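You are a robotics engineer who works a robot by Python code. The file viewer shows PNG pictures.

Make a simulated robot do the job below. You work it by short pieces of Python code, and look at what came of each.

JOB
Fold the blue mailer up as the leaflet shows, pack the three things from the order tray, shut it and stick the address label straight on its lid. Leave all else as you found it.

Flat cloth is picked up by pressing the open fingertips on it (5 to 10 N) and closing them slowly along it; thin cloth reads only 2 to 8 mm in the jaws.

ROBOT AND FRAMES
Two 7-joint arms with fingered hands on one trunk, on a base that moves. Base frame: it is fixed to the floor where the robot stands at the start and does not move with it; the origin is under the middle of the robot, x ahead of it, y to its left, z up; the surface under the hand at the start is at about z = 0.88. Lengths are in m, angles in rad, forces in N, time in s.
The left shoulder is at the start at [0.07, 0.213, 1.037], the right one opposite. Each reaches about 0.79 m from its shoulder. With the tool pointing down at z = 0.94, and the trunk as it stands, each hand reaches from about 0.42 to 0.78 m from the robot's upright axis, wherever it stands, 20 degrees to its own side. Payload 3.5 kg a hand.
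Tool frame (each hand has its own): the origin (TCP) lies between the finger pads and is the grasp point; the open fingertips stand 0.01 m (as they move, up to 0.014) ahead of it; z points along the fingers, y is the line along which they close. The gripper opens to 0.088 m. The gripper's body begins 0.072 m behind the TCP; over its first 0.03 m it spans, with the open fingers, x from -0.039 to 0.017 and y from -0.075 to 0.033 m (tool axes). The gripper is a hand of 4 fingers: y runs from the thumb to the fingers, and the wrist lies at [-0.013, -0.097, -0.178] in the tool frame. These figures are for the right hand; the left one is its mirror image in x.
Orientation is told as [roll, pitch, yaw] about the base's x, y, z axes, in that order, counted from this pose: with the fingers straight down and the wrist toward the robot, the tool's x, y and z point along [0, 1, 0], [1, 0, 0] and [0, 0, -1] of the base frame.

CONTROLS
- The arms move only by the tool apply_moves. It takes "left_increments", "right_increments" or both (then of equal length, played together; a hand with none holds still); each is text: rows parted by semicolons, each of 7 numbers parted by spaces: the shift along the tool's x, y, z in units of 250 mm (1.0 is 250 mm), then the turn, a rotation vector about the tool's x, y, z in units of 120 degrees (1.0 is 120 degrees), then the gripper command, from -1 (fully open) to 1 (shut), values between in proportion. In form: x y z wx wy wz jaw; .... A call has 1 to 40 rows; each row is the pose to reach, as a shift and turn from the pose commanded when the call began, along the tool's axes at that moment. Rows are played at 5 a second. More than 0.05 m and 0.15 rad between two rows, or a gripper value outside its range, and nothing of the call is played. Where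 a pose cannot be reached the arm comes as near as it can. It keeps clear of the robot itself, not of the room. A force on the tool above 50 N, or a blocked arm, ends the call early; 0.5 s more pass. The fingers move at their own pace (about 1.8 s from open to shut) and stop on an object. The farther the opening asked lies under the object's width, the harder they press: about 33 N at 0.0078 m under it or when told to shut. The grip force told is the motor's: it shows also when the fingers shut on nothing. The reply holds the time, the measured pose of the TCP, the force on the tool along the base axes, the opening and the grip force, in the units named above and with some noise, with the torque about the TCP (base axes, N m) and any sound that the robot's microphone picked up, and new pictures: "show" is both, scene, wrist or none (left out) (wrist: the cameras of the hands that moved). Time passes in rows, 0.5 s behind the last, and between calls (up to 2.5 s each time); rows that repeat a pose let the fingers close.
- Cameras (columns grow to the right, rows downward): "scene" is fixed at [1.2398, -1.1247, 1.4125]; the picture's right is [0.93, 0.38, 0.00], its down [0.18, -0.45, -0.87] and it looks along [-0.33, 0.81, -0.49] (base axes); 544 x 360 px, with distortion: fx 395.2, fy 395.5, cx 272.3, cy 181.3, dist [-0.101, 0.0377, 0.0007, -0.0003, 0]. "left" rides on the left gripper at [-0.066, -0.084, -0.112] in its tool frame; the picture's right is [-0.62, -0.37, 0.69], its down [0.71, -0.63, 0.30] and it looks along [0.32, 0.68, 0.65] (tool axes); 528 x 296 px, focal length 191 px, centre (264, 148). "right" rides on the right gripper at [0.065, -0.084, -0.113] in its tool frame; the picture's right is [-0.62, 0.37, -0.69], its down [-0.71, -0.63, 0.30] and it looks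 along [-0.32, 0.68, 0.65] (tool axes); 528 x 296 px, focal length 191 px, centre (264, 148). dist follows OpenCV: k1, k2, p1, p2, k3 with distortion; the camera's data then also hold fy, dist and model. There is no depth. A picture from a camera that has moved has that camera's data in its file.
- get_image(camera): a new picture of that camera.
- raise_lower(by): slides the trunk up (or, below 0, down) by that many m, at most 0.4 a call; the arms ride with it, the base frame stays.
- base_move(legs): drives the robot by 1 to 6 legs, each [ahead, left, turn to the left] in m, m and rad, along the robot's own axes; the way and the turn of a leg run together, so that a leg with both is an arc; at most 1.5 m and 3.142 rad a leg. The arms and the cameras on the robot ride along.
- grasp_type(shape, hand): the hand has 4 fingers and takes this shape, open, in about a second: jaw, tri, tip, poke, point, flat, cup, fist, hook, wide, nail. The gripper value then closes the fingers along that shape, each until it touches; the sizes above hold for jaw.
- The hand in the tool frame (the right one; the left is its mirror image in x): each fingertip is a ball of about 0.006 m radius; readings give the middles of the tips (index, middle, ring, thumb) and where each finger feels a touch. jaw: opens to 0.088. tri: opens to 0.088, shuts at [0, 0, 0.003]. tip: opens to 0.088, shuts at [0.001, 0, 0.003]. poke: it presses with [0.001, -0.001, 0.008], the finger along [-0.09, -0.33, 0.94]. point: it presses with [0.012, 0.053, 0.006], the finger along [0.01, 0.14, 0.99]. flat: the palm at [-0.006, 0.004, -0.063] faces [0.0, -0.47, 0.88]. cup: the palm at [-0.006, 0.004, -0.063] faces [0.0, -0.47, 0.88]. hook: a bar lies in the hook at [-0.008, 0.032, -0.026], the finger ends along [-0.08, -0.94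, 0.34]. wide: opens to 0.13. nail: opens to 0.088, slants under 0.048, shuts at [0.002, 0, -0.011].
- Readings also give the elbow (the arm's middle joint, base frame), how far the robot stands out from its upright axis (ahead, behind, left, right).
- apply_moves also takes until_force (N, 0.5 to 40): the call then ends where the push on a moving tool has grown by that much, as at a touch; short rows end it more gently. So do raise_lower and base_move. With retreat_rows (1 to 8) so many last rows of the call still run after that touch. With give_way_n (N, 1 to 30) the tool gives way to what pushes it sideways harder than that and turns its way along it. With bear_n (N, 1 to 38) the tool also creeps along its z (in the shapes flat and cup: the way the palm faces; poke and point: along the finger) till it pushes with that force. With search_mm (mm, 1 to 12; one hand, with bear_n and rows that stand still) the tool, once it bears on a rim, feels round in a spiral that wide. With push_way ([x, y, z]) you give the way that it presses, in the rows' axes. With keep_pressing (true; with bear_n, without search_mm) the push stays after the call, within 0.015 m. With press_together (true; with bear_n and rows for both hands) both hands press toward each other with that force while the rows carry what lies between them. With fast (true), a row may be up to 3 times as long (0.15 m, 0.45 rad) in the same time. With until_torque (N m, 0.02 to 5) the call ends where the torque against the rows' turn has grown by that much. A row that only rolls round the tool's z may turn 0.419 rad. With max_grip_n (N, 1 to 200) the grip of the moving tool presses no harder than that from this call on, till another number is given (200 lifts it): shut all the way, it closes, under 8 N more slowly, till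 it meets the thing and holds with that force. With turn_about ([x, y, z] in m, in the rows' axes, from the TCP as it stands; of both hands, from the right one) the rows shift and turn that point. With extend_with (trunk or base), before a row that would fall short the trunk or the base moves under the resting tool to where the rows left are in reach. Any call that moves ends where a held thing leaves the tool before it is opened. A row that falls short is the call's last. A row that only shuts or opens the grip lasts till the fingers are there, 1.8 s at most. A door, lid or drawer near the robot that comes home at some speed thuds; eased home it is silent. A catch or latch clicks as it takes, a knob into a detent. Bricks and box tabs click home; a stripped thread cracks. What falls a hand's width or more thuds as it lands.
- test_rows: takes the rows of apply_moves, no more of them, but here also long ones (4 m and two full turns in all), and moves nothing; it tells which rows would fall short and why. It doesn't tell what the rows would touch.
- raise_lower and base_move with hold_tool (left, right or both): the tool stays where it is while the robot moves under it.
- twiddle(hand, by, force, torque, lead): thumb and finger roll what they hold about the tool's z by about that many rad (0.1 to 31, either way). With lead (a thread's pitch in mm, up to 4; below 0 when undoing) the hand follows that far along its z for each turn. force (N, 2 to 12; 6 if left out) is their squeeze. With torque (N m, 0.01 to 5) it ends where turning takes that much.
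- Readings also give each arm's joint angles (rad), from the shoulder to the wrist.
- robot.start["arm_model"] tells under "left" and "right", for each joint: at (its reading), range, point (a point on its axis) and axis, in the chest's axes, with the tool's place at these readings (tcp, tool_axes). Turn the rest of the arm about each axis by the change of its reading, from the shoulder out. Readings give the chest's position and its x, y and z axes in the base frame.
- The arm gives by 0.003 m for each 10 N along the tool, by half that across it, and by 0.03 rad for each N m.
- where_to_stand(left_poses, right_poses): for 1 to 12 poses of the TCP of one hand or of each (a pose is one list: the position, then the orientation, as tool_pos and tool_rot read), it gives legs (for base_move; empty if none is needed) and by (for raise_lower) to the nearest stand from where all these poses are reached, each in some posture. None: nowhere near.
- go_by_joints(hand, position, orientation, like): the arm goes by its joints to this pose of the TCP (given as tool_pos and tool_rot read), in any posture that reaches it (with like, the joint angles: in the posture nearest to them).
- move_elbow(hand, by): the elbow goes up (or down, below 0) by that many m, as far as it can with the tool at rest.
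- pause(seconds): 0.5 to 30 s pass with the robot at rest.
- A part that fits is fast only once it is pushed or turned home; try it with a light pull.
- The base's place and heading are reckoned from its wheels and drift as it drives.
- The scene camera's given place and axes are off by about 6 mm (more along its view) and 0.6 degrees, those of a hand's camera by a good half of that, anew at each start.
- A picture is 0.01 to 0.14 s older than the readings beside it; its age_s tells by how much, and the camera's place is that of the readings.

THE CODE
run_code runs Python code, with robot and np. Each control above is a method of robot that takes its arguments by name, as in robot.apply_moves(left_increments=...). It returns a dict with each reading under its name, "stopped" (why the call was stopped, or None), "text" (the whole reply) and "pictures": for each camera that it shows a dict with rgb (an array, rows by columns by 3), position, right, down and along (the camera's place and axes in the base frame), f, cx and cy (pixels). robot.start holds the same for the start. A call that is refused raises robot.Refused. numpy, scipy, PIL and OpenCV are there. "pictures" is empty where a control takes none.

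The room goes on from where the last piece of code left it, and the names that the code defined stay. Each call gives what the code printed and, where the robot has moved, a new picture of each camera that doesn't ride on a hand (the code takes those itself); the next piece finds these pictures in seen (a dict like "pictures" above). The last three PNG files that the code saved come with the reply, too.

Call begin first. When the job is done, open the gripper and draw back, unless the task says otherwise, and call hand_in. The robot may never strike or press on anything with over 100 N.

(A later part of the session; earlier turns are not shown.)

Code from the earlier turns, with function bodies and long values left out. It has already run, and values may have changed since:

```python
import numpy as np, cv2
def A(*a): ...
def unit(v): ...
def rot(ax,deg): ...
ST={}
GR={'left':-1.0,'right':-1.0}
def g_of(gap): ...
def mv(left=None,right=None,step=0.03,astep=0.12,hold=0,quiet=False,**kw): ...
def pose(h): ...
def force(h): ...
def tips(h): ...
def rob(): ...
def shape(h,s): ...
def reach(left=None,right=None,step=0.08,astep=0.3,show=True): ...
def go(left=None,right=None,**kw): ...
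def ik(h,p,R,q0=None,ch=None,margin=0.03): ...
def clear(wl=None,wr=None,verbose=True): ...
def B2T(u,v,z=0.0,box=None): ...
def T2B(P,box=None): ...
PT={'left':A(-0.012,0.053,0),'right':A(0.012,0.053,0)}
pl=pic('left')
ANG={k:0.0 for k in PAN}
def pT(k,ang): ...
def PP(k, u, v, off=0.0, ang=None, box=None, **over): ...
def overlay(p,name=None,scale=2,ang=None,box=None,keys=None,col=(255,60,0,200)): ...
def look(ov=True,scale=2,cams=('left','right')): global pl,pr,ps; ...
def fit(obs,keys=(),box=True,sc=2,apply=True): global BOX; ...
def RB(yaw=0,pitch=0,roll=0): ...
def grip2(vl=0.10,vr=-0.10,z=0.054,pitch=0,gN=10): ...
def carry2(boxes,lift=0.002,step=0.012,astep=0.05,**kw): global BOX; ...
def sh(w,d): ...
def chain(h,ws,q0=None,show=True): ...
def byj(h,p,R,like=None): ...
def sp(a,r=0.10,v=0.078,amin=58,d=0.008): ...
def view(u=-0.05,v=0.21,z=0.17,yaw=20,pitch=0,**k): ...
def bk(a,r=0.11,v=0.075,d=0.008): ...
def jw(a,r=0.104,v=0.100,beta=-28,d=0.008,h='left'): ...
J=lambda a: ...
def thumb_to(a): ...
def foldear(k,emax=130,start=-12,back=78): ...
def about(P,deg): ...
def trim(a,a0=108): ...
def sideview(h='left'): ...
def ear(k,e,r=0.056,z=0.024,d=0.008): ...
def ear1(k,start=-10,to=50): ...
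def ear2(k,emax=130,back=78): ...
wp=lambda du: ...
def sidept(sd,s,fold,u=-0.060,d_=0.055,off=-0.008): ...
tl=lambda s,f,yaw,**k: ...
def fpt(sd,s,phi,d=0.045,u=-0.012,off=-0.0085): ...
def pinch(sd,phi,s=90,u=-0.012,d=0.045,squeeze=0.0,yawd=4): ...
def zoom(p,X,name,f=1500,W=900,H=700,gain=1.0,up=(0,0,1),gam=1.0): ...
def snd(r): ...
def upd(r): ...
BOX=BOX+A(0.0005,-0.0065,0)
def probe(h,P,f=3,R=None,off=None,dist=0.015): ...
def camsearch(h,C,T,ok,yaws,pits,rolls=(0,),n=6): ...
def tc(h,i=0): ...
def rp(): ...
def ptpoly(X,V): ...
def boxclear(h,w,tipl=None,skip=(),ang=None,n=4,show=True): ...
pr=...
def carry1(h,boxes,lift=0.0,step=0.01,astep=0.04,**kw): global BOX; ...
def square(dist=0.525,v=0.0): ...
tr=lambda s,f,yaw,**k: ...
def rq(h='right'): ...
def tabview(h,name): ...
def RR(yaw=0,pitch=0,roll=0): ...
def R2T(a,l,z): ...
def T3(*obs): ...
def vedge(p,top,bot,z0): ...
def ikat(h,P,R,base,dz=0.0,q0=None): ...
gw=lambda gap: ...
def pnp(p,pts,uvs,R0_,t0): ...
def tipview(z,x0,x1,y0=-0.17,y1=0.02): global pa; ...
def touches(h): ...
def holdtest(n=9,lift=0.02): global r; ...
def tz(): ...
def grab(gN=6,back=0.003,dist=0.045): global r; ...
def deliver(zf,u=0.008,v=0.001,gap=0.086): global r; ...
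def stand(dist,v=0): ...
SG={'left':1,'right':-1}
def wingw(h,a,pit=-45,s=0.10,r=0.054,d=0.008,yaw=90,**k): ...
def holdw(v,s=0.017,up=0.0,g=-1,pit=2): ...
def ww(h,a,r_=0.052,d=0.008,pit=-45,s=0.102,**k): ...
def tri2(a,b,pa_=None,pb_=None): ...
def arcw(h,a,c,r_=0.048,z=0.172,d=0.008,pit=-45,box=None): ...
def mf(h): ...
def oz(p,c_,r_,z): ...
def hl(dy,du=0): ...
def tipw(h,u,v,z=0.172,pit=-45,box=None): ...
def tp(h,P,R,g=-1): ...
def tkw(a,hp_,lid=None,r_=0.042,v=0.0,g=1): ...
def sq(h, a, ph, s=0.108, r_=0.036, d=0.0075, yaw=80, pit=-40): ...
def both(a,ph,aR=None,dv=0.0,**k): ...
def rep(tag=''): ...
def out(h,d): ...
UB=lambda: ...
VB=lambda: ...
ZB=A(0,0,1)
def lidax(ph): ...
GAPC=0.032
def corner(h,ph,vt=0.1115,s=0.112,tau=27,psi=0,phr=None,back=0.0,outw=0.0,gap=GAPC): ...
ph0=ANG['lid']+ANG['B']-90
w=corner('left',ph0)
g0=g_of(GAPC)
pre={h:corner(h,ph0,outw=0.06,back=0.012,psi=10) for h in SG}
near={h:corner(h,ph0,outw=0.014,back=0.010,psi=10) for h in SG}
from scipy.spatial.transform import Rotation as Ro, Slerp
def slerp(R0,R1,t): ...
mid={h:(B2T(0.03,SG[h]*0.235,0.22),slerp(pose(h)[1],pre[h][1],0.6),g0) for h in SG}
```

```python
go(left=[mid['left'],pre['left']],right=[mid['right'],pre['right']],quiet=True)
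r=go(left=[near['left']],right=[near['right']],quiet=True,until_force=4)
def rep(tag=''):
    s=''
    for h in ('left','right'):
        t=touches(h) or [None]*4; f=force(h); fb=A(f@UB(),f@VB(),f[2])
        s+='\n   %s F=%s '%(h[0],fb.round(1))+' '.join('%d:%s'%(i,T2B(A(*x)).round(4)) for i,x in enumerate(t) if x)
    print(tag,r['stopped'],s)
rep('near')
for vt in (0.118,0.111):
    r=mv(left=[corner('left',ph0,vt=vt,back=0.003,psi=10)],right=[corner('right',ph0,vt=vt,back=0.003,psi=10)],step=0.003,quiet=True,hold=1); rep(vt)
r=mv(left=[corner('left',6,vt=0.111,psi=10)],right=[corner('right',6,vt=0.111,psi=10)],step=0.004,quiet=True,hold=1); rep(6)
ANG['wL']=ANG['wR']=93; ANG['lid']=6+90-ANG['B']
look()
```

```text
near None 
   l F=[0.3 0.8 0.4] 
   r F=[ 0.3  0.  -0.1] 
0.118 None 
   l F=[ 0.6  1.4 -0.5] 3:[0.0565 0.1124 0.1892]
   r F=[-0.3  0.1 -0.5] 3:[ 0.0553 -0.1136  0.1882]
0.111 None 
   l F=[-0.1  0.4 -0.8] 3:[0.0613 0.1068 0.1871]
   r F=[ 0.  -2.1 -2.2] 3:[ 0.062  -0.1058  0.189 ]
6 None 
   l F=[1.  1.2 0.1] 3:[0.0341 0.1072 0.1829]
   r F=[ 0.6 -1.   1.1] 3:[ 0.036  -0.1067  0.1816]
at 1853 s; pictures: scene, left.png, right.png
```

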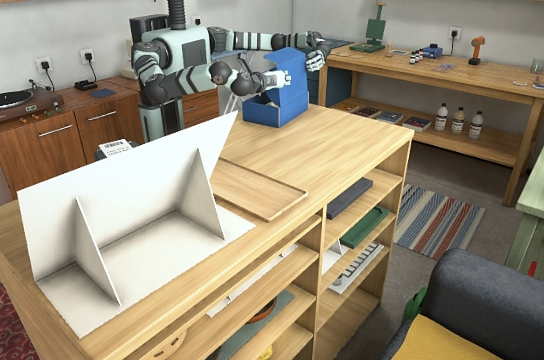

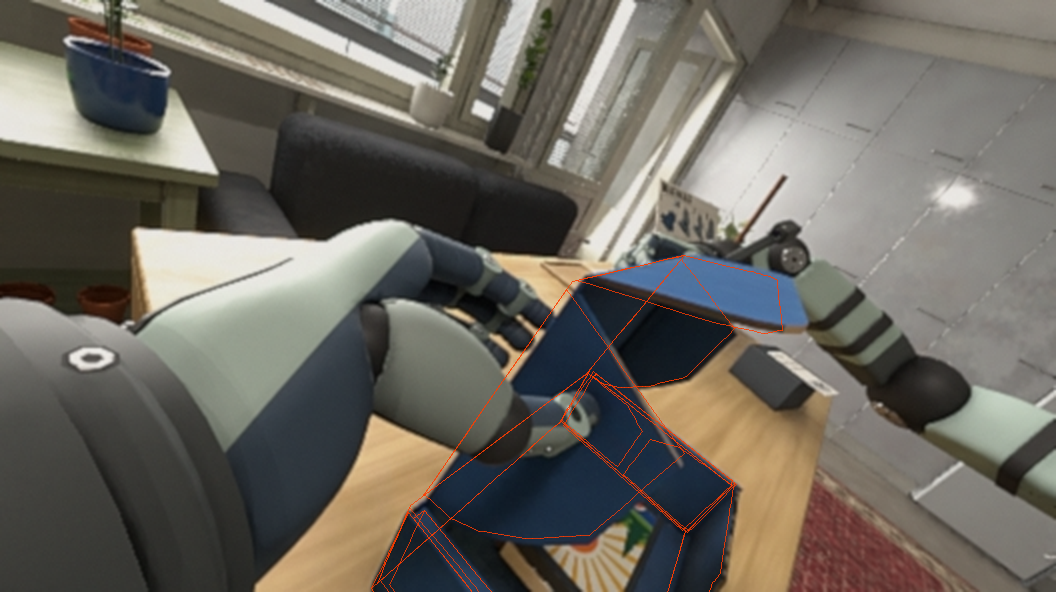

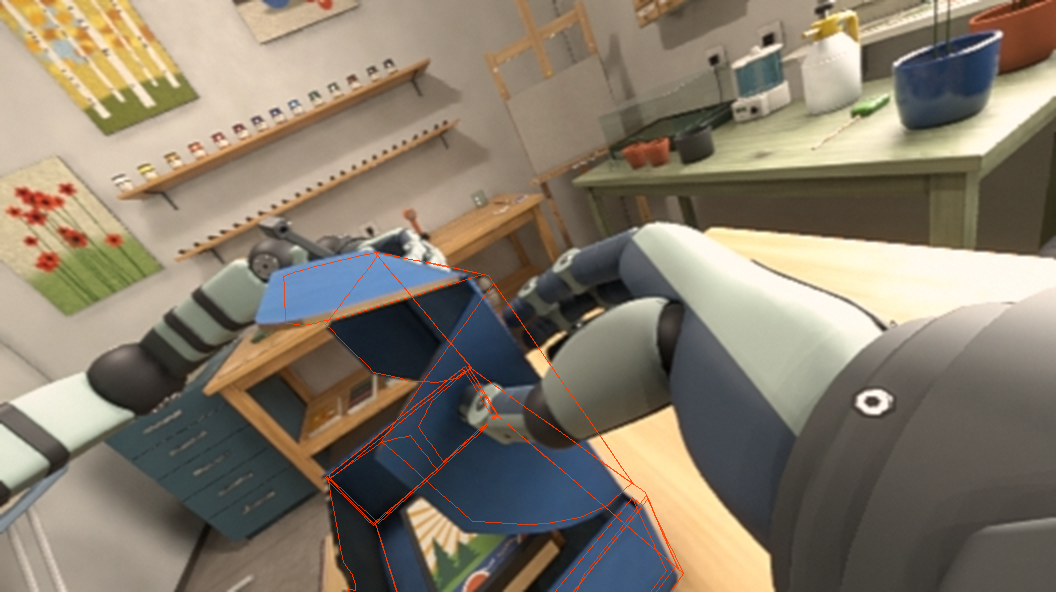

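```python
def cg(ph,vt=0.1093,**k):
    global r
    r=mv(left=[corner('left',ph,vt=vt,psi=10,**k)],right=[corner('right',ph,vt=vt,psi=10,**k)],step=0.005,astep=0.05,quiet=True,hold=1); rep(ph)
    return r['stopped'] is None and max(np.linalg.norm(force(h)) for h in SG)<9
for ph in (8,16,24,30,36):
    if not cg(ph): break
ANG['lid']=ph+90-ANG['B']
look()
```

```text
8 None 
   l F=[-0.4  3.   0.9] 3:[0.0332 0.1042 0.1794]
   r F=[ 1.2 -2.4  1.4] 3:[ 0.0324 -0.1061  0.1802]
16 None 
   l F=[1.3 1.5 0. ] 0:[0.0494 0.0889 0.1856] 2:[0.0563 0.0982 0.1598] 3:[0.0207 0.1044 0.1712]
   r F=[-0.  -1.  -0.7] 0:[ 0.0472 -0.0879  0.1851] 3:[ 0.0173 -0.1049  0.171 ]
24 None 
   l F=[1.8 1.6 1.9] 0:[0.0326 0.0876 0.1836] 2:[0.0418 0.0975 0.1577] 3:[0.0068 0.1034 0.1646]
   r F=[ 0.1 -1.8 -0.2] 3:[ 0.0055 -0.1037  0.1639]
30 None 
   l F=[1.2 1.3 3. ] 0:[0.0225 0.0892 0.1735] 2:[0.0346 0.1002 0.149 ] 3:[-0.0032  0.1055  0.1532]
   r F=[-1.6 -0.4  1.2] 0:[ 0.021  -0.09    0.1755] 3:[-0.0044 -0.1062  0.1552]
36 None 
   l F=[0.5 1.9 0.3] 0:[0.0132 0.0885 0.169 ] 3:[-0.0095  0.1041  0.1463]
   r F=[-0.1 -1.8  1.6] 0:[ 0.0119 -0.088   0.1694] 3:[-0.0116 -0.1049  0.1444]
at 1860 s; pictures: scene, left.png, right.png
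```

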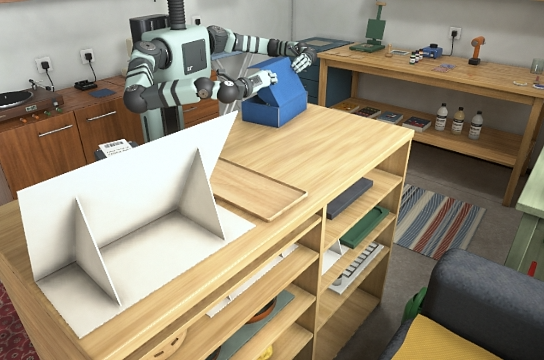

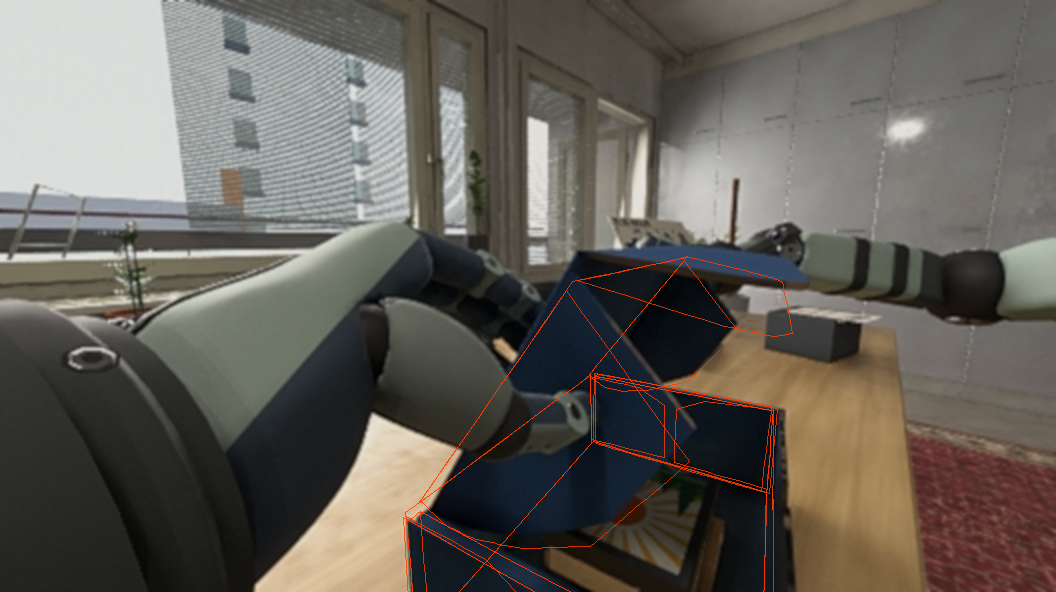

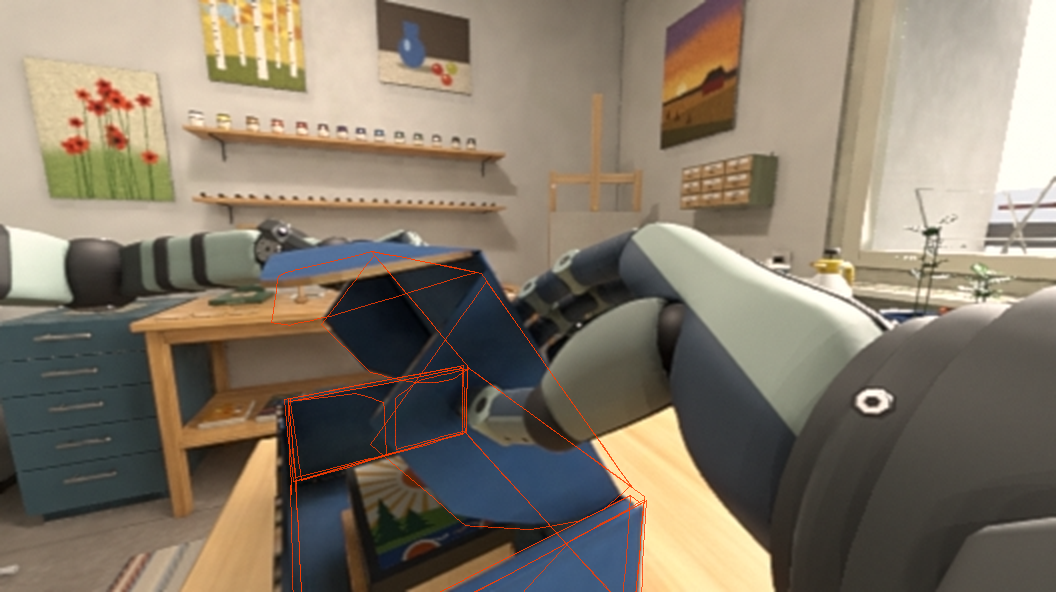

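```python
for ph in (42,48,55,62):
    if not cg(ph): break
ANG['lid']=ph+90-ANG['B']
look()
```

```text
42 None 
   l F=[0.4 3.9 2.2] 0:[-0.0001  0.088   0.1627] 3:[-0.0188  0.1046  0.136 ]
   r F=[ 0.6 -3.   0.9] 0:[ 0.0021 -0.0866  0.1608] 3:[-0.0187 -0.1027  0.1337]
48 None 
   l F=[-0.3  1.8  3.1] 0:[-0.0061  0.0895  0.1522] 2:[0.0134 0.0989 0.1334] 3:[-0.0234  0.1053  0.1248]
   r F=[ 0.7 -1.7  0.5] 3:[-0.0243 -0.1051  0.1257]
55 None 
   l F=[ 1.3  1.3 -0.1] 0:[-0.0169  0.0878  0.14  ] 2:[0.0044 0.0984 0.1242] 3:[-0.0304  0.1045  0.1107]
   r F=[-0.1 -1.1  1.1] 0:[-0.0141 -0.0865  0.1422] 3:[-0.0287 -0.1045  0.112 ]
62 None 
   l F=[-1.4  2.   1.5] 0:[-0.0231  0.0872  0.1294] 3:[-0.0344  0.1026  0.099 ]
   r F=[ 0.6 -1.   1.7] 0:[-0.0231 -0.0891  0.1315] 3:[-0.0337 -0.1041  0.0995]
at 1865 s; pictures: scene, left.png, right.png
```

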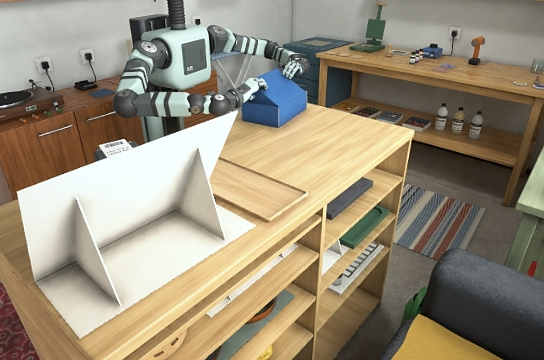

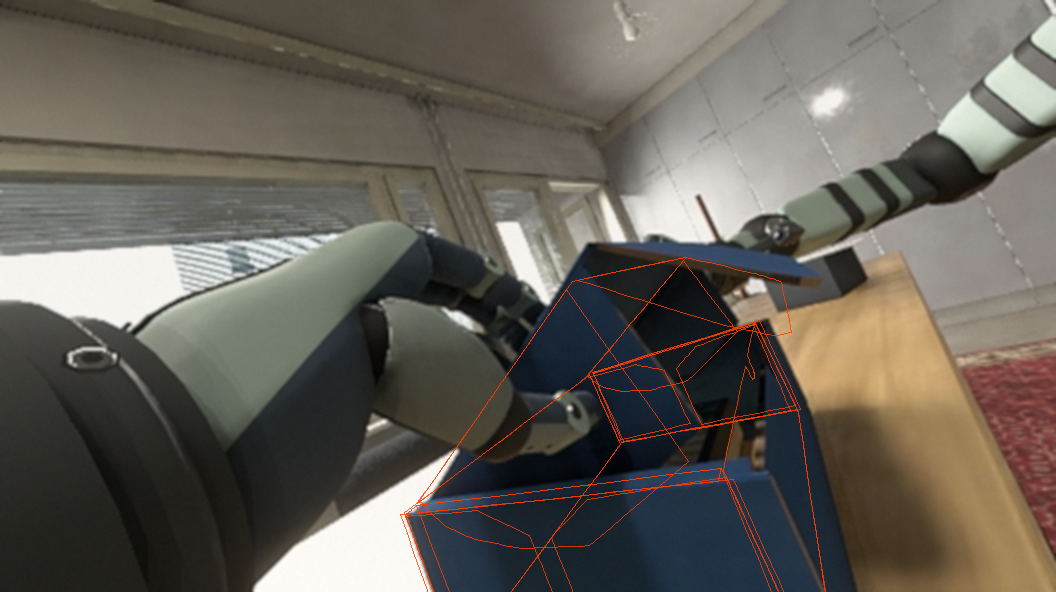

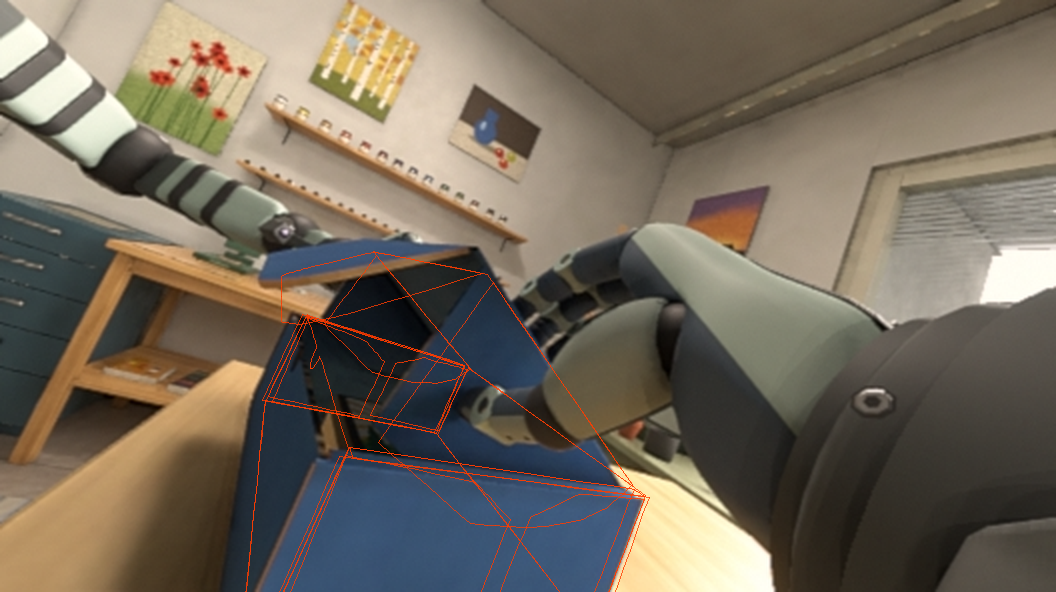

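```python
obs=[(pl,'sL',-0.077,0.193,772,474),(pl,'sL',0.077,0.193,422,512),(pl,'lid',0.296,0.106,588,245),(pl,'sR',-0.077,-0.193,768,321),(pl,'tk',0.358,0.096,818,284),
(pr,'sR',-0.077,-0.193,313,461),(pr,'sR',0.077,-0.193,630,494),(pr,'lid',0.296,-0.106,476,248),(pr,'sL',-0.077,0.193,299,315),(pr,'tk',0.358,-0.096,266,286)]
Bprev=BOX.copy()
fit(obs,keys=('lid','tk'))
overlay(pl,'left.png');overlay(pr,'right.png')
phn=ANG['lid']+ANG['B']-90; print(phn,T2B(PP('lid',0.296,0)),T2B(PP('tk',0.363,0)),T2B(A(rob()[0],rob()[1],0.881)))
def backg(ph,s=0.062,v=0.068,be=42,gap=0.088,off=0.0,outw=0.0,psi=0):
    # left hand from the side: thumb on the lid, fingers behind the back wall
    b=np.radians(be); y=UB()*np.cos(b)-ZB*np.sin(b); z=-VB()
    x=np.cross(y,z); R=np.c_[x,y,z]
    if psi: R=rot(UB(),np.radians(psi))@R
    al,n=lidax(ph); H=PP('lid',0.149,0,lid=0)
    th=A(0,-gap/2-0.006,0.001)
    P=H+al*s+n*(0.0075+off)+VB()*(v+outw)
    return (P-R@th,R,g_of(gap))
for be in (30,36,42):
  for s in (0.055,0.065):
    w=backg(57,s=s,be=be); print(be,s,[T2B(w[0]+w[1]@A(*t)).round(3).tolist() for t in ([-0.005,0.049,0.002],[0.023,0.05,0],[0,-0.05,0.001])],ik('left',w[0],w[1])[1].round(3))
```

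```text
box [0.5947 0.4161 9.0553] {'lid': np.float64(63.0), 'tk': np.float64(59.4)} res [ 0.6 -3.8 -5.7 -0.8  1.8  9.6  0.8 -3.1 -1.9  0.7 -0.4 -7.1  4.9 -1.3 -0.6  6.3 -4.6 -3.8  1.6 -3. ]
60.932042453276864 [-0.0489 -0.      0.1444] [-0.1067 -0.      0.1105] [-0.5073  0.0057  0.    ]
30 0.055 [[0.126, 0.067, 0.064], [0.113, 0.069, 0.039], [0.038, 0.068, 0.109]] 0.0
30 0.065 [[0.117, 0.067, 0.069], [0.104, 0.069, 0.045], [0.029, 0.068, 0.115]] 0.0
36 0.055 [[0.121, 0.067, 0.055], [0.105, 0.069, 0.032], [0.038, 0.068, 0.109]] 0.0
36 0.065 [[0.112, 0.067, 0.06], [0.097, 0.069, 0.037], [0.029, 0.068, 0.115]] 0.0
42 0.055 [[0.114, 0.067, 0.047], [0.096, 0.069, 0.025], [0.038, 0.068, 0.109]] 0.0
42 0.065 [[0.106, 0.067, 0.052], [0.088, 0.069, 0.031], [0.029, 0.068, 0.115]] 0.0
at 1865 s; pictures: left.png, right.png
```

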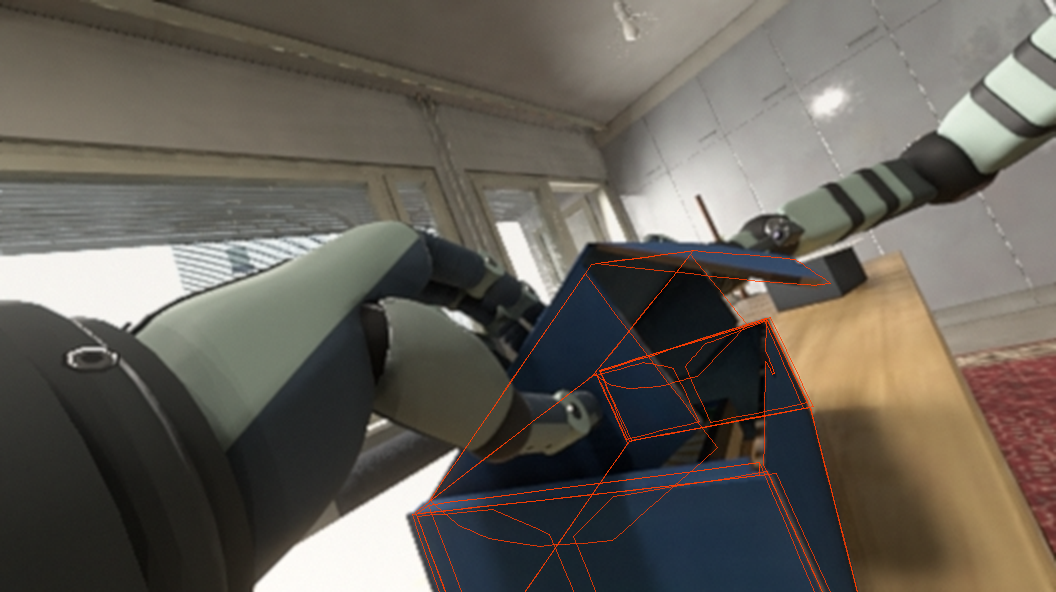

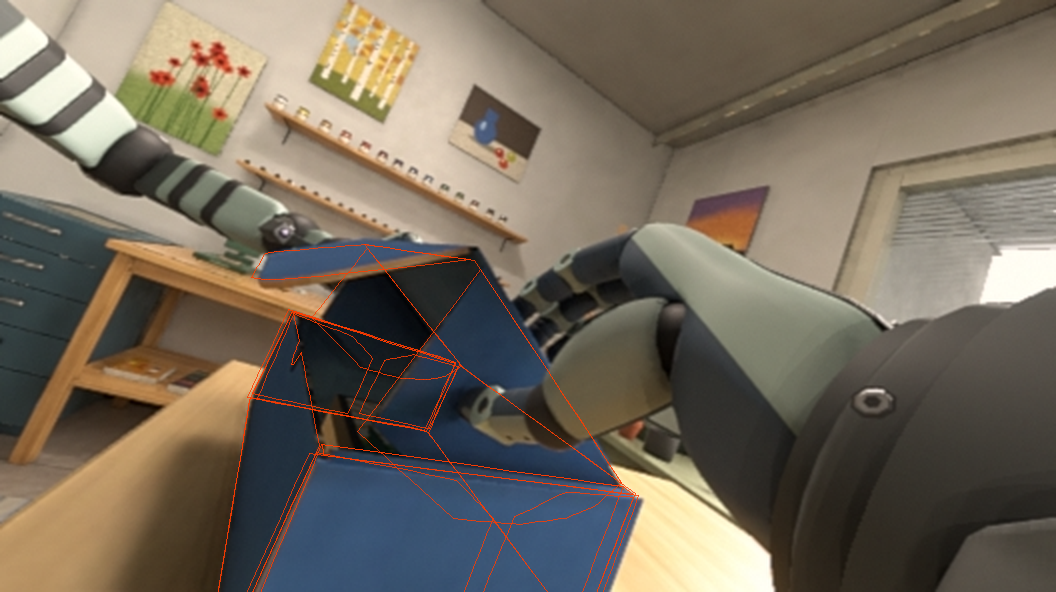

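```python
ANG['lid']=62; ANG['tk']=63
def backg(ph,s=0.058,v=0.005,be=None,gap=0.07,off=0.0,up=0.0,psi=0,ub=0.087):
    al,n=lidax(ph); H=PP('lid',0.149,0,lid=0)
    P=H+al*s+n*(0.0075+off)+VB()*v
    if be is None: be=np.degrees(np.arccos(min(1,(ub-T2B(P)[0])/(gap+0.012))))
    b=np.radians(be); y=UB()*np.cos(b)-ZB*np.sin(b); z=-UB()*np.sin(b)-ZB*np.cos(b)
    q=np.radians(psi); z=z*np.cos(q)-VB()*np.sin(q)
    x=np.cross(y,z); R=np.c_[x,y,z]
    th=A(0,-gap/2-0.006,0.002)
    return (P-R@th-z*up,R,g_of(gap))
for gap,s in ((0.07,0.058),(0.06,0.05),(0.06,0.058)):
  for psi in (0,25,45):
    w=backg(60,s=s,gap=gap,psi=psi); q,e=ik('left',w[0],w[1])
    print(gap,s,psi,[T2B(w[0]+w[1]@A(*t)).round(3).tolist() for t in ([-0.005,gap/2+0.006,0.002],[0.023,gap/2+0.006,0],[0,-gap/2-0.006,0.001])],round(e,3),q.round(2))
def tkf(a,ph,r_=0.04,v=-0.0,d=0.008,yaw=50,pit=-40):
    P=PP('tk',0.299+r_,v,-d,tk=a,lid=ph+90-ANG['B'])+lidax(ph)[0]*0.003
    R=RB(yaw,pit,0)
    return (P-R@PT['right'],R,-1)
PT['right']=A(0.012,0.055,-0.001);PT['left']=A(-0.012,0.055,-0.001)
for yaw in (45,60,75):
  for pit in (-25,-40):
    o=[]
    for a,ph,d in ((63,60,0.025),(104,60,0.008),(100,72,0.008)):
        w=tkf(a,ph,yaw=yaw,pit=pit,d=d); q,e=ik('right',w[0],w[1]); o.append((round(e,3),q.round(1).tolist()))
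    print(yaw,pit,o)
```

```text
0.07 0.058 0 [[0.087, 0.0, 0.047], [0.089, 0.028, 0.048], [0.034, 0.005, 0.109]] 0.006 [ 1.76 -0.3   0.13  0.2   0.   -1.73  0.36]
0.07 0.058 25 [[0.089, 0.0, 0.048], [0.081, 0.027, 0.041], [0.034, 0.005, 0.109]] 0.0 [ 1.95 -0.09  0.62  0.66  0.69 -1.32 -0.01]
0.07 0.058 45 [[0.09, 0.001, 0.049], [0.076, 0.023, 0.037], [0.034, 0.006, 0.109]] 0.0 [ 1.79  0.24  1.38  0.86  1.19 -0.72 -0.19]
0.06 0.05 0 [[0.087, 0.0, 0.05], [0.089, 0.028, 0.051], [0.041, 0.005, 0.105]] 0.009 [ 1.76 -0.3   0.13  0.2   0.   -1.73  0.35]
0.06 0.05 25 [[0.089, 0.0, 0.051], [0.081, 0.027, 0.045], [0.041, 0.005, 0.105]] 0.0 [ 1.93 -0.1   0.58  0.62  0.63 -1.35  0.04]
0.06 0.05 45 [[0.09, 0.001, 0.052], [0.076, 0.023, 0.04], [0.041, 0.006, 0.105]] 0.0 [ 1.8   0.22  1.33  0.83  1.16 -0.78 -0.18]
0.06 0.058 0 [[0.087, -0.0, 0.061], [0.088, 0.028, 0.062], [0.034, 0.005, 0.109]] 0.0 [ 1.97 -0.34  0.21  0.53  0.43 -1.48 -0.01]
0.06 0.058 25 [[0.088, 0.0, 0.062], [0.082, 0.027, 0.055], [0.034, 0.005, 0.109]] 0.0 [ 1.98 -0.01  0.87  0.77  0.99 -1.03 -0.25]
0.06 0.058 45 [[0.089, 0.001, 0.063], [0.077, 0.023, 0.05], [0.034, 0.006, 0.109]] 0.0 [ 1.73  0.35  1.59  1.04  1.21 -0.47 -0.2 ]
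45 -25 [(np.float64(0.022), [1.2, 0.7, 2.5, 2.5, 1.4, 0.3, -0.9]), (np.float64(0.0), [1.1, 0.9, 2.3, 2.5, 1.1, 0.5, -1.1]), (np.float64(0.003), [0.8, 0.7, 2.5, 2.5, 1.2, 0.6, -1.3])]
45 -40 [(np.float64(0.034), [0.7, 0.9, 2.5, 2.5, 0.7, 0.4, -1.5]), (np.float64(0.003), [0.5, 0.9, 2.5, 2.5, 0.6, 0.6, -1.8]), (np.float64(0.0), [0.8, 1.1, 2.0, 2.5, 0.0, 0.6, -2.0])]
60 -25 [(np.float64(0.0), [1.4, 1.0, 2.1, 2.4, 0.8, 0.1, -1.3]), (np.float64(0.0), [1.3, 1.0, 2.0, 2.3, 0.7, 0.1, -1.5]), (np.float64(0.0), [1.2, 1.0, 2.0, 2.3, 0.7, 0.2, -1.6])]
60 -40 [(np.float64(0.0), [1.1, 1.2, 2.1, 2.5, 0.4, 0.2, -1.6]), (np.float64(0.0), [1.0, 1.1, 2.0, 2.3, 0.3, 0.1, -1.8]), (np.float64(0.0), [0.9, 1.1, 2.0, 2.3, 0.2, 0.1, -1.9])]
75 -25 [(np.float64(0.0), [1.4, 1.0, 2.0, 2.2, 0.8, -0.2, -1.6]), (np.float64(0.0), [1.4, 1.0, 1.9, 2.1, 0.7, -0.2, -1.7]), (np.float64(0.0), [1.3, 1.0, 1.9, 2.1, 0.7, -0.2, -1.8])]
75 -40 [(np.float64(0.0), [1.1, 1.1, 2.0, 2.2, 0.4, -0.2, -1.7]), (np.float64(0.0), [1.1, 1.0, 2.0, 2.1, 0.4, -0.3, -1.9]), (np.float64(0.0), [1.0, 1.0, 1.9, 2.1, 0.4, -0.3, -1.9])]
at 1865 s; pictures: none, as the robot has not moved
```

```python
def shv(h,du=0,dv=0,dz=0,g=None):
    p,R=pose(h); return (p+UB()*du+VB()*dv+ZB*dz,R,GR[h] if g is None else g)
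al,n=lidax(60)
r=mv(left=[shv('left',dv=0.006)],right=[shv('right',dv=-0.005)],step=0.003,quiet=True,hold=1); rep('thumbs off')
p,R=pose('left')
r=mv(left=[(p+n*0.012+VB()*0.002,R,g0),(p+n*0.028+VB()*0.015,R,g0)],step=0.004,quiet=True,hold=1); rep('left up')
KB=dict(s=0.058,v=-0.012,gap=0.07,psi=25,ub=0.094)
wb=backg(60,**KB); wb_up=backg(60,**dict(KB,up=0.055)); wb_up=(wb_up[0]+UB()*0.006,wb_up[1],wb_up[2])
p,R=pose('left')
m1=(p+VB()*0.03+ZB*0.03,R,wb[2]); m2=(B2T(0.06,0.06,0.18),slerp(R,wb[1],0.6),wb[2])
ang=dict(ANG)
for w in (m1,m2,wb_up,wb): boxclear('left',w); 
clear(wb,None); clear(m2,None)
print(reach(left=[m1,m2,wb_up,wb]))
look()
```

```text
thumbs off None 
   l F=[0.6 0.3 0. ] 0:[-0.0153  0.0925  0.129 ] 3:[-0.0254  0.1082  0.098 ]
   r F=[ 0.3 -0.1  1. ] 0:[-0.0146 -0.0939  0.1308]
left up stopped in row 3 (left hand): the held thing left the tool; the commanded pose is now the measured one 
   l F=[1.7 1.1 0.2] 3:[-0.0206  0.1083  0.102 ]
   r F=[1.  0.2 0.6] 0:[-0.0149 -0.0937  0.1305] 3:[-0.0264 -0.1091  0.0969]
left ik 0.000 [(0.031, 'th2', 'lid'), (0.031, 'th2', 'wL'), (0.035, 'f0b', 'lid'), (0.035, 'f0b', 'wL')]
left ik 0.000 [(0.064, 'th2', 'lid'), (0.073, 'f2b', 'lid'), (0.073, 'th2', 'wL'), (0.077, 'f1b', 'lid')]
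left ik 0.000 [(0.035, 'f2b', 'B'), (0.035, 'f2b', 'lid'), (0.038, 'f1b', 'B'), (0.038, 'f1b', 'lid')]
left ik 0.000 [(-0.007, 'f0b', 'B'), (-0.007, 'f2b', 'B'), (-0.005, 'th2', 'lid'), (-0.004, 'f1b', 'B')]
left ik err 0.0000 q [ 1.97 -0.07  0.8   0.72  0.89 -1.09 -0.15] lowest 0.094 palm2
right ik err 0.0000 q [ 0.97  1.03  2.08  1.72  0.17 -0.75 -1.48] lowest 0.075 fore0
hand-hand [(np.float64(0.084), 'th2', 'f2b'), (np.float64(0.085), 'th2', 'f1b'), (np.float64(0.092), 'th2', 'f0b')]
left ik err 0.0000 q [ 1.83  0.64  1.71  1.35  1.06 -0.42 -0.71] lowest 0.201 palm2
right ik err 0.0000 q [ 0.97  1.03  2.08  1.72  0.17 -0.75 -1.48] lowest 0.075 fore0
hand-hand [(np.float64(0.154), 'f0b', 'f1b'), (np.float64(0.155), 'f0b', 'f2b'), (np.float64(0.157), 'f0b', 'f0b')]
True
at 1868 s; pictures: scene, left.png, right.png
```

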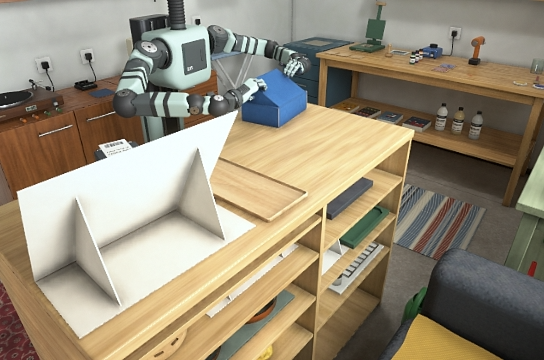

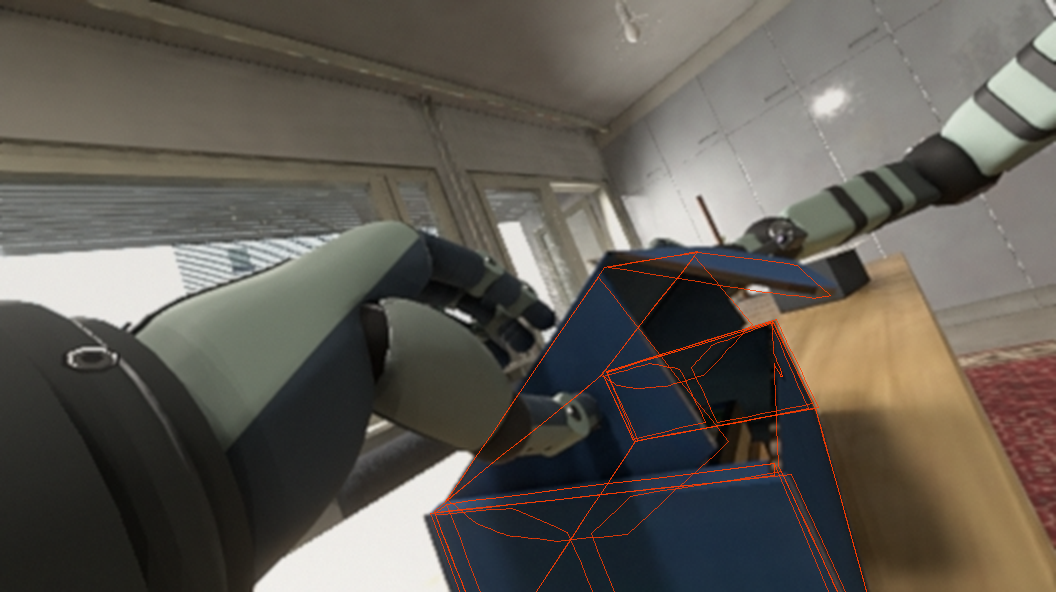

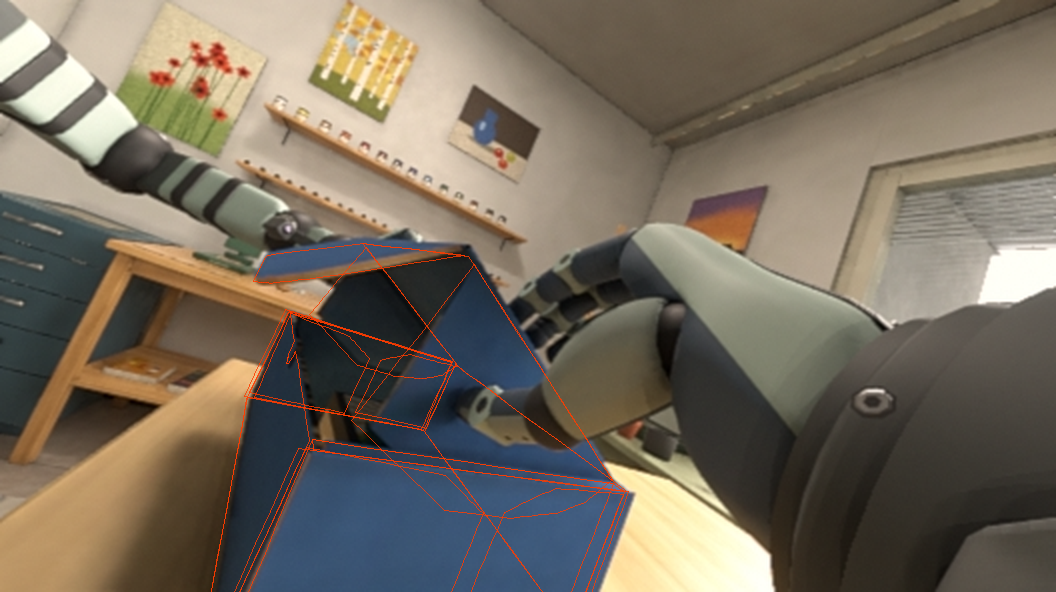

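```python
p,R=pose('left')
r=mv(left=[(p+n*0.006+VB()*0.012,R,g0),(p+n*0.02+VB()*0.025,R,g0)],step=0.005,quiet=True); rep('left up')
if not r['stopped']:
    p,R=pose('left')
    m1=(p+VB()*0.015+ZB*0.02,R,wb[2])
    r=go(left=[m1,m2,wb_up],quiet=True,hold=2); rep('above')
    boxclear('left',wb)
    print(ST['left_fingertips'])
look()
```

```text
left up None 
   l F=[ 0.4  0.4 -0.2] 
   r F=[-0.4  0.7  0.1] 0:[-0.0134 -0.0945  0.1291]
above None 
   l F=[ 0.2 -0.3 -0.8] 
   r F=[0.9 0.2 0.6] 0:[-0.0141 -0.0947  0.1281]
left ik 0.000 [(-0.002, 'th2', 'lid'), (0.003, 'f2b', 'B'), (0.005, 'f1b', 'B'), (0.008, 'f0b', 'B')]
[[-0.0045, 0.0396, 0.0031], [0.009, 0.041, 0.0033], [0.0229, 0.0409, -0.0001], [-0.0001, -0.0418, 0.0033]]
at 1874 s; pictures: scene, left.png, right.png
```

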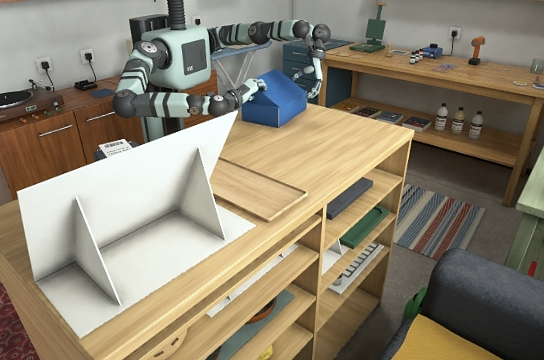

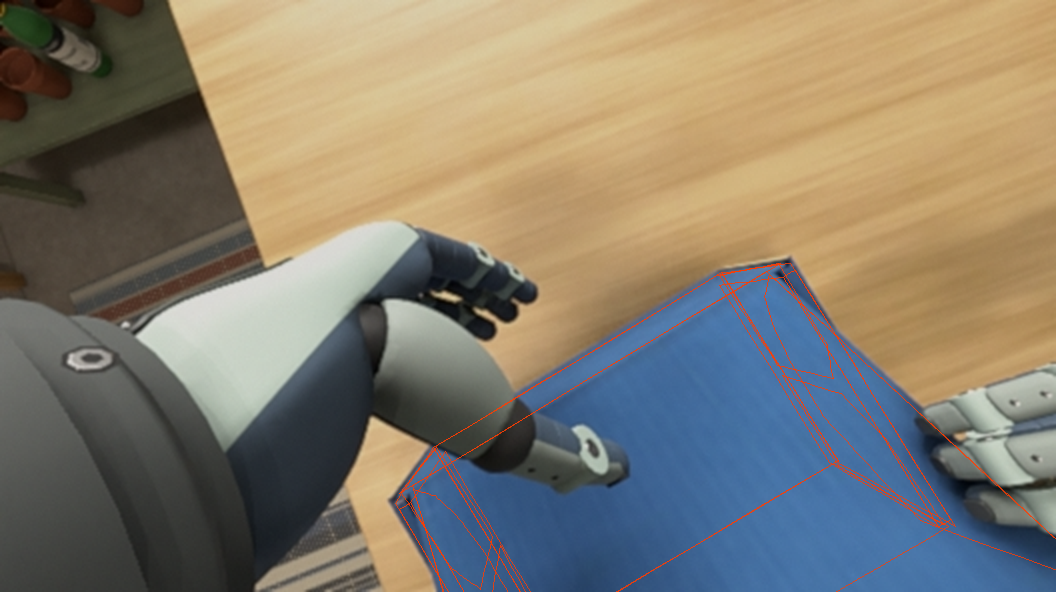

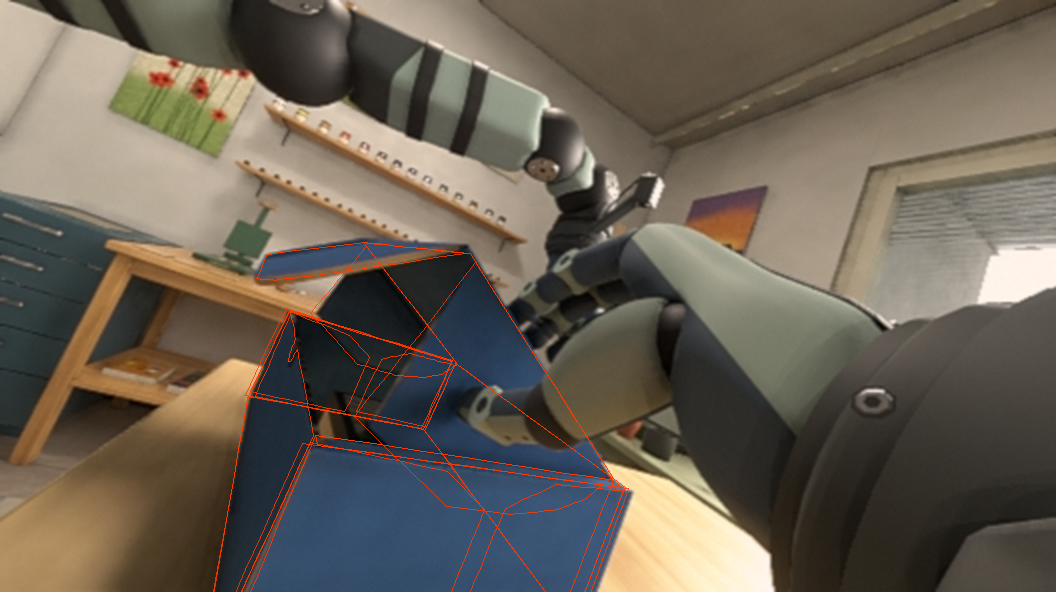

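```python
def wbk(ph,up=0.0,du=0.002):
    w=backg(ph,**dict(KB,up=up)); return (w[0]+UB()*du,w[1],w[2])
for up,du in ((0.02,0.005),(0.009,0.004),(0.006,0.003),(0.003,0.002),(0.0,0.002)):
    r=mv(left=[wbk(60,up,du)],step=0.006,quiet=True,hold=1); rep(up)
    t=touches('left')
    if t and t[3]: break
print([T2B(x).round(4) for x in tips('left')])
```

```text
0.02 None 
   l F=[-0.6 -0.2  0.1] 
   r F=[0.6 1.  1.2] 0:[-0.0137 -0.0963  0.1287]
0.009 None 
   l F=[ 0.8 -0.7 -0.2] 
   r F=[ 0.6 -0.9  1.4] 0:[-0.0137 -0.0947  0.1296]
0.006 None 
   l F=[-0.1 -0.4  0.5] 
   r F=[0.1 0.1 0.5] 0:[-0.0142 -0.096   0.1286]
0.003 None 
   l F=[-0.5  0.6 -0.2] 
   r F=[0.4 0.2 0.8] 0:[-0.0144 -0.0956  0.1291]
0.0 None 
   l F=[-0.7 -0.4 -0.8] 
   r F=[ 1.1 -0.2  0.6] 0:[-0.0141 -0.0956  0.1301]
[array([ 0.0964, -0.0166,  0.0568]), array([ 0.0934, -0.0044,  0.0516]), array([0.0914, 0.0096, 0.0497]), array([ 0.0349, -0.0131,  0.1102])]
at 1879 s; pictures: scene
```

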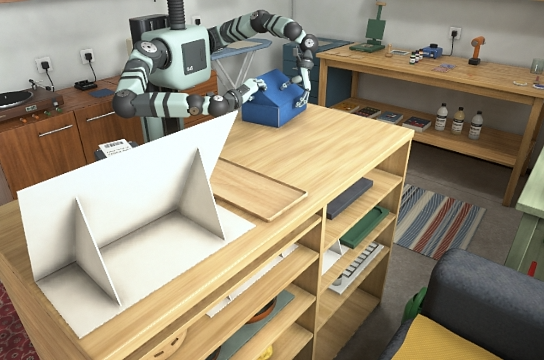

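```python
w=wbk(60,0,0.002); dU=0.0; dZ=0.0
for i in range(6):
    t=touches('left') or [None]*4
    fing=any(t[:3]); th=bool(t[3])
    if fing and th: break
    if not fing: dU-=0.0015
    if not th: dZ-=0.001
    elif not fing: dZ+=0.0008
    WL=(w[0]+UB()*dU+ZB*dZ,w[1],w[2])
    r=mv(left=[WL],step=0.003,quiet=True,hold=1); rep((dU,dZ))
print([T2B(x).round(4) for x in tips('left')])
```

```text
(-0.0015, -0.001) None 
   l F=[1.8 0.9 1.5] 3:[ 0.0266 -0.0092  0.1061]
   r F=[ 0.  -0.3  0.2] 
(-0.003, -0.00019999999999999998) None 
   l F=[1.7 0.2 2. ] 3:[ 0.0216 -0.0127  0.1055]
   r F=[ 0.6  0.4 -0.2] 
(-0.0045000000000000005, 0.0006000000000000001) None 
   l F=[ 0.  -0.1  0.3] 3:[ 0.0255 -0.0128  0.1019]
   r F=[ 0.3 -0.6 -0.9] 
(-0.006, 0.0014000000000000002) None 
   l F=[ 0.4 -0.   0. ] 3:[ 0.0209 -0.0097  0.108 ]
   r F=[ 0.2  0.3 -0.7] 
(-0.0075, 0.0022) None 
   l F=[1.7 0.7 1.6] 3:[ 0.0193 -0.0111  0.1073]
   r F=[0.5 0.9 0.1] 
(-0.009, 0.003) None 
   l F=[ 1.4 -0.1  2. ] 1:[ 0.0709 -0.0046  0.0539] 3:[ 0.025  -0.012   0.0995]
   r F=[ 0.6 -0.  -0.9] 
[array([ 0.0782, -0.0181,  0.064 ]), array([ 0.0763, -0.0039,  0.0589]), array([0.0789, 0.0094, 0.0524]), array([ 0.0335, -0.0138,  0.1041])]
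at 1884 s; pictures: scene
```

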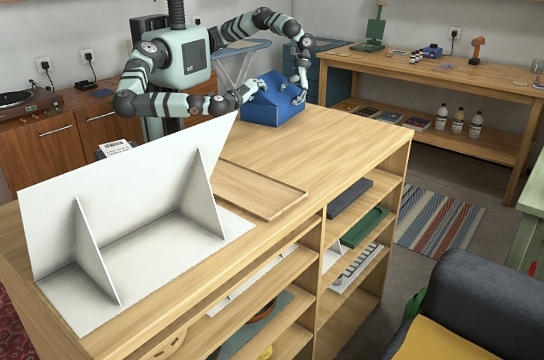

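```python
print(ST['left_finger_gap'],ST['left_gripper_force'],ST['left_fingertips'],GR)
print(T2B(pose('left')[0]),T2B(WL[0]))
r=robot.pause(seconds=1.0); upd(r); print(ST['left_finger_gap'],ST['left_gripper_force'],ST['left_fingertips']); rep('pause')
look()
```

```text
0.0517 3.2 [[-0.0057, 0.0314, 0.0042], [0.0093, 0.0334, 0.0027], [0.0226, 0.0398, -0.0002], [-0.0015, -0.0287, 0.0029]] {'left': -0.590909090909091, 'right': 0.2727272727272727}
[ 0.056  -0.0112  0.0862] [ 0.0578 -0.0112  0.0853]
0.0504 0.8 [[-0.0063, 0.0313, 0.0041], [0.0087, 0.0307, 0.0025], [0.0226, 0.0398, -0.0002], [-0.0013, -0.0311, 0.0034]]
pause None 
   l F=[ 0.9  0.4 -0.3] 1:[ 0.0685 -0.0039  0.0576] 3:[ 0.0252 -0.0118  0.1002]
   r F=[-0.4 -0.4 -0.7]
at 1885 s; pictures: scene, left.png, right.png
```

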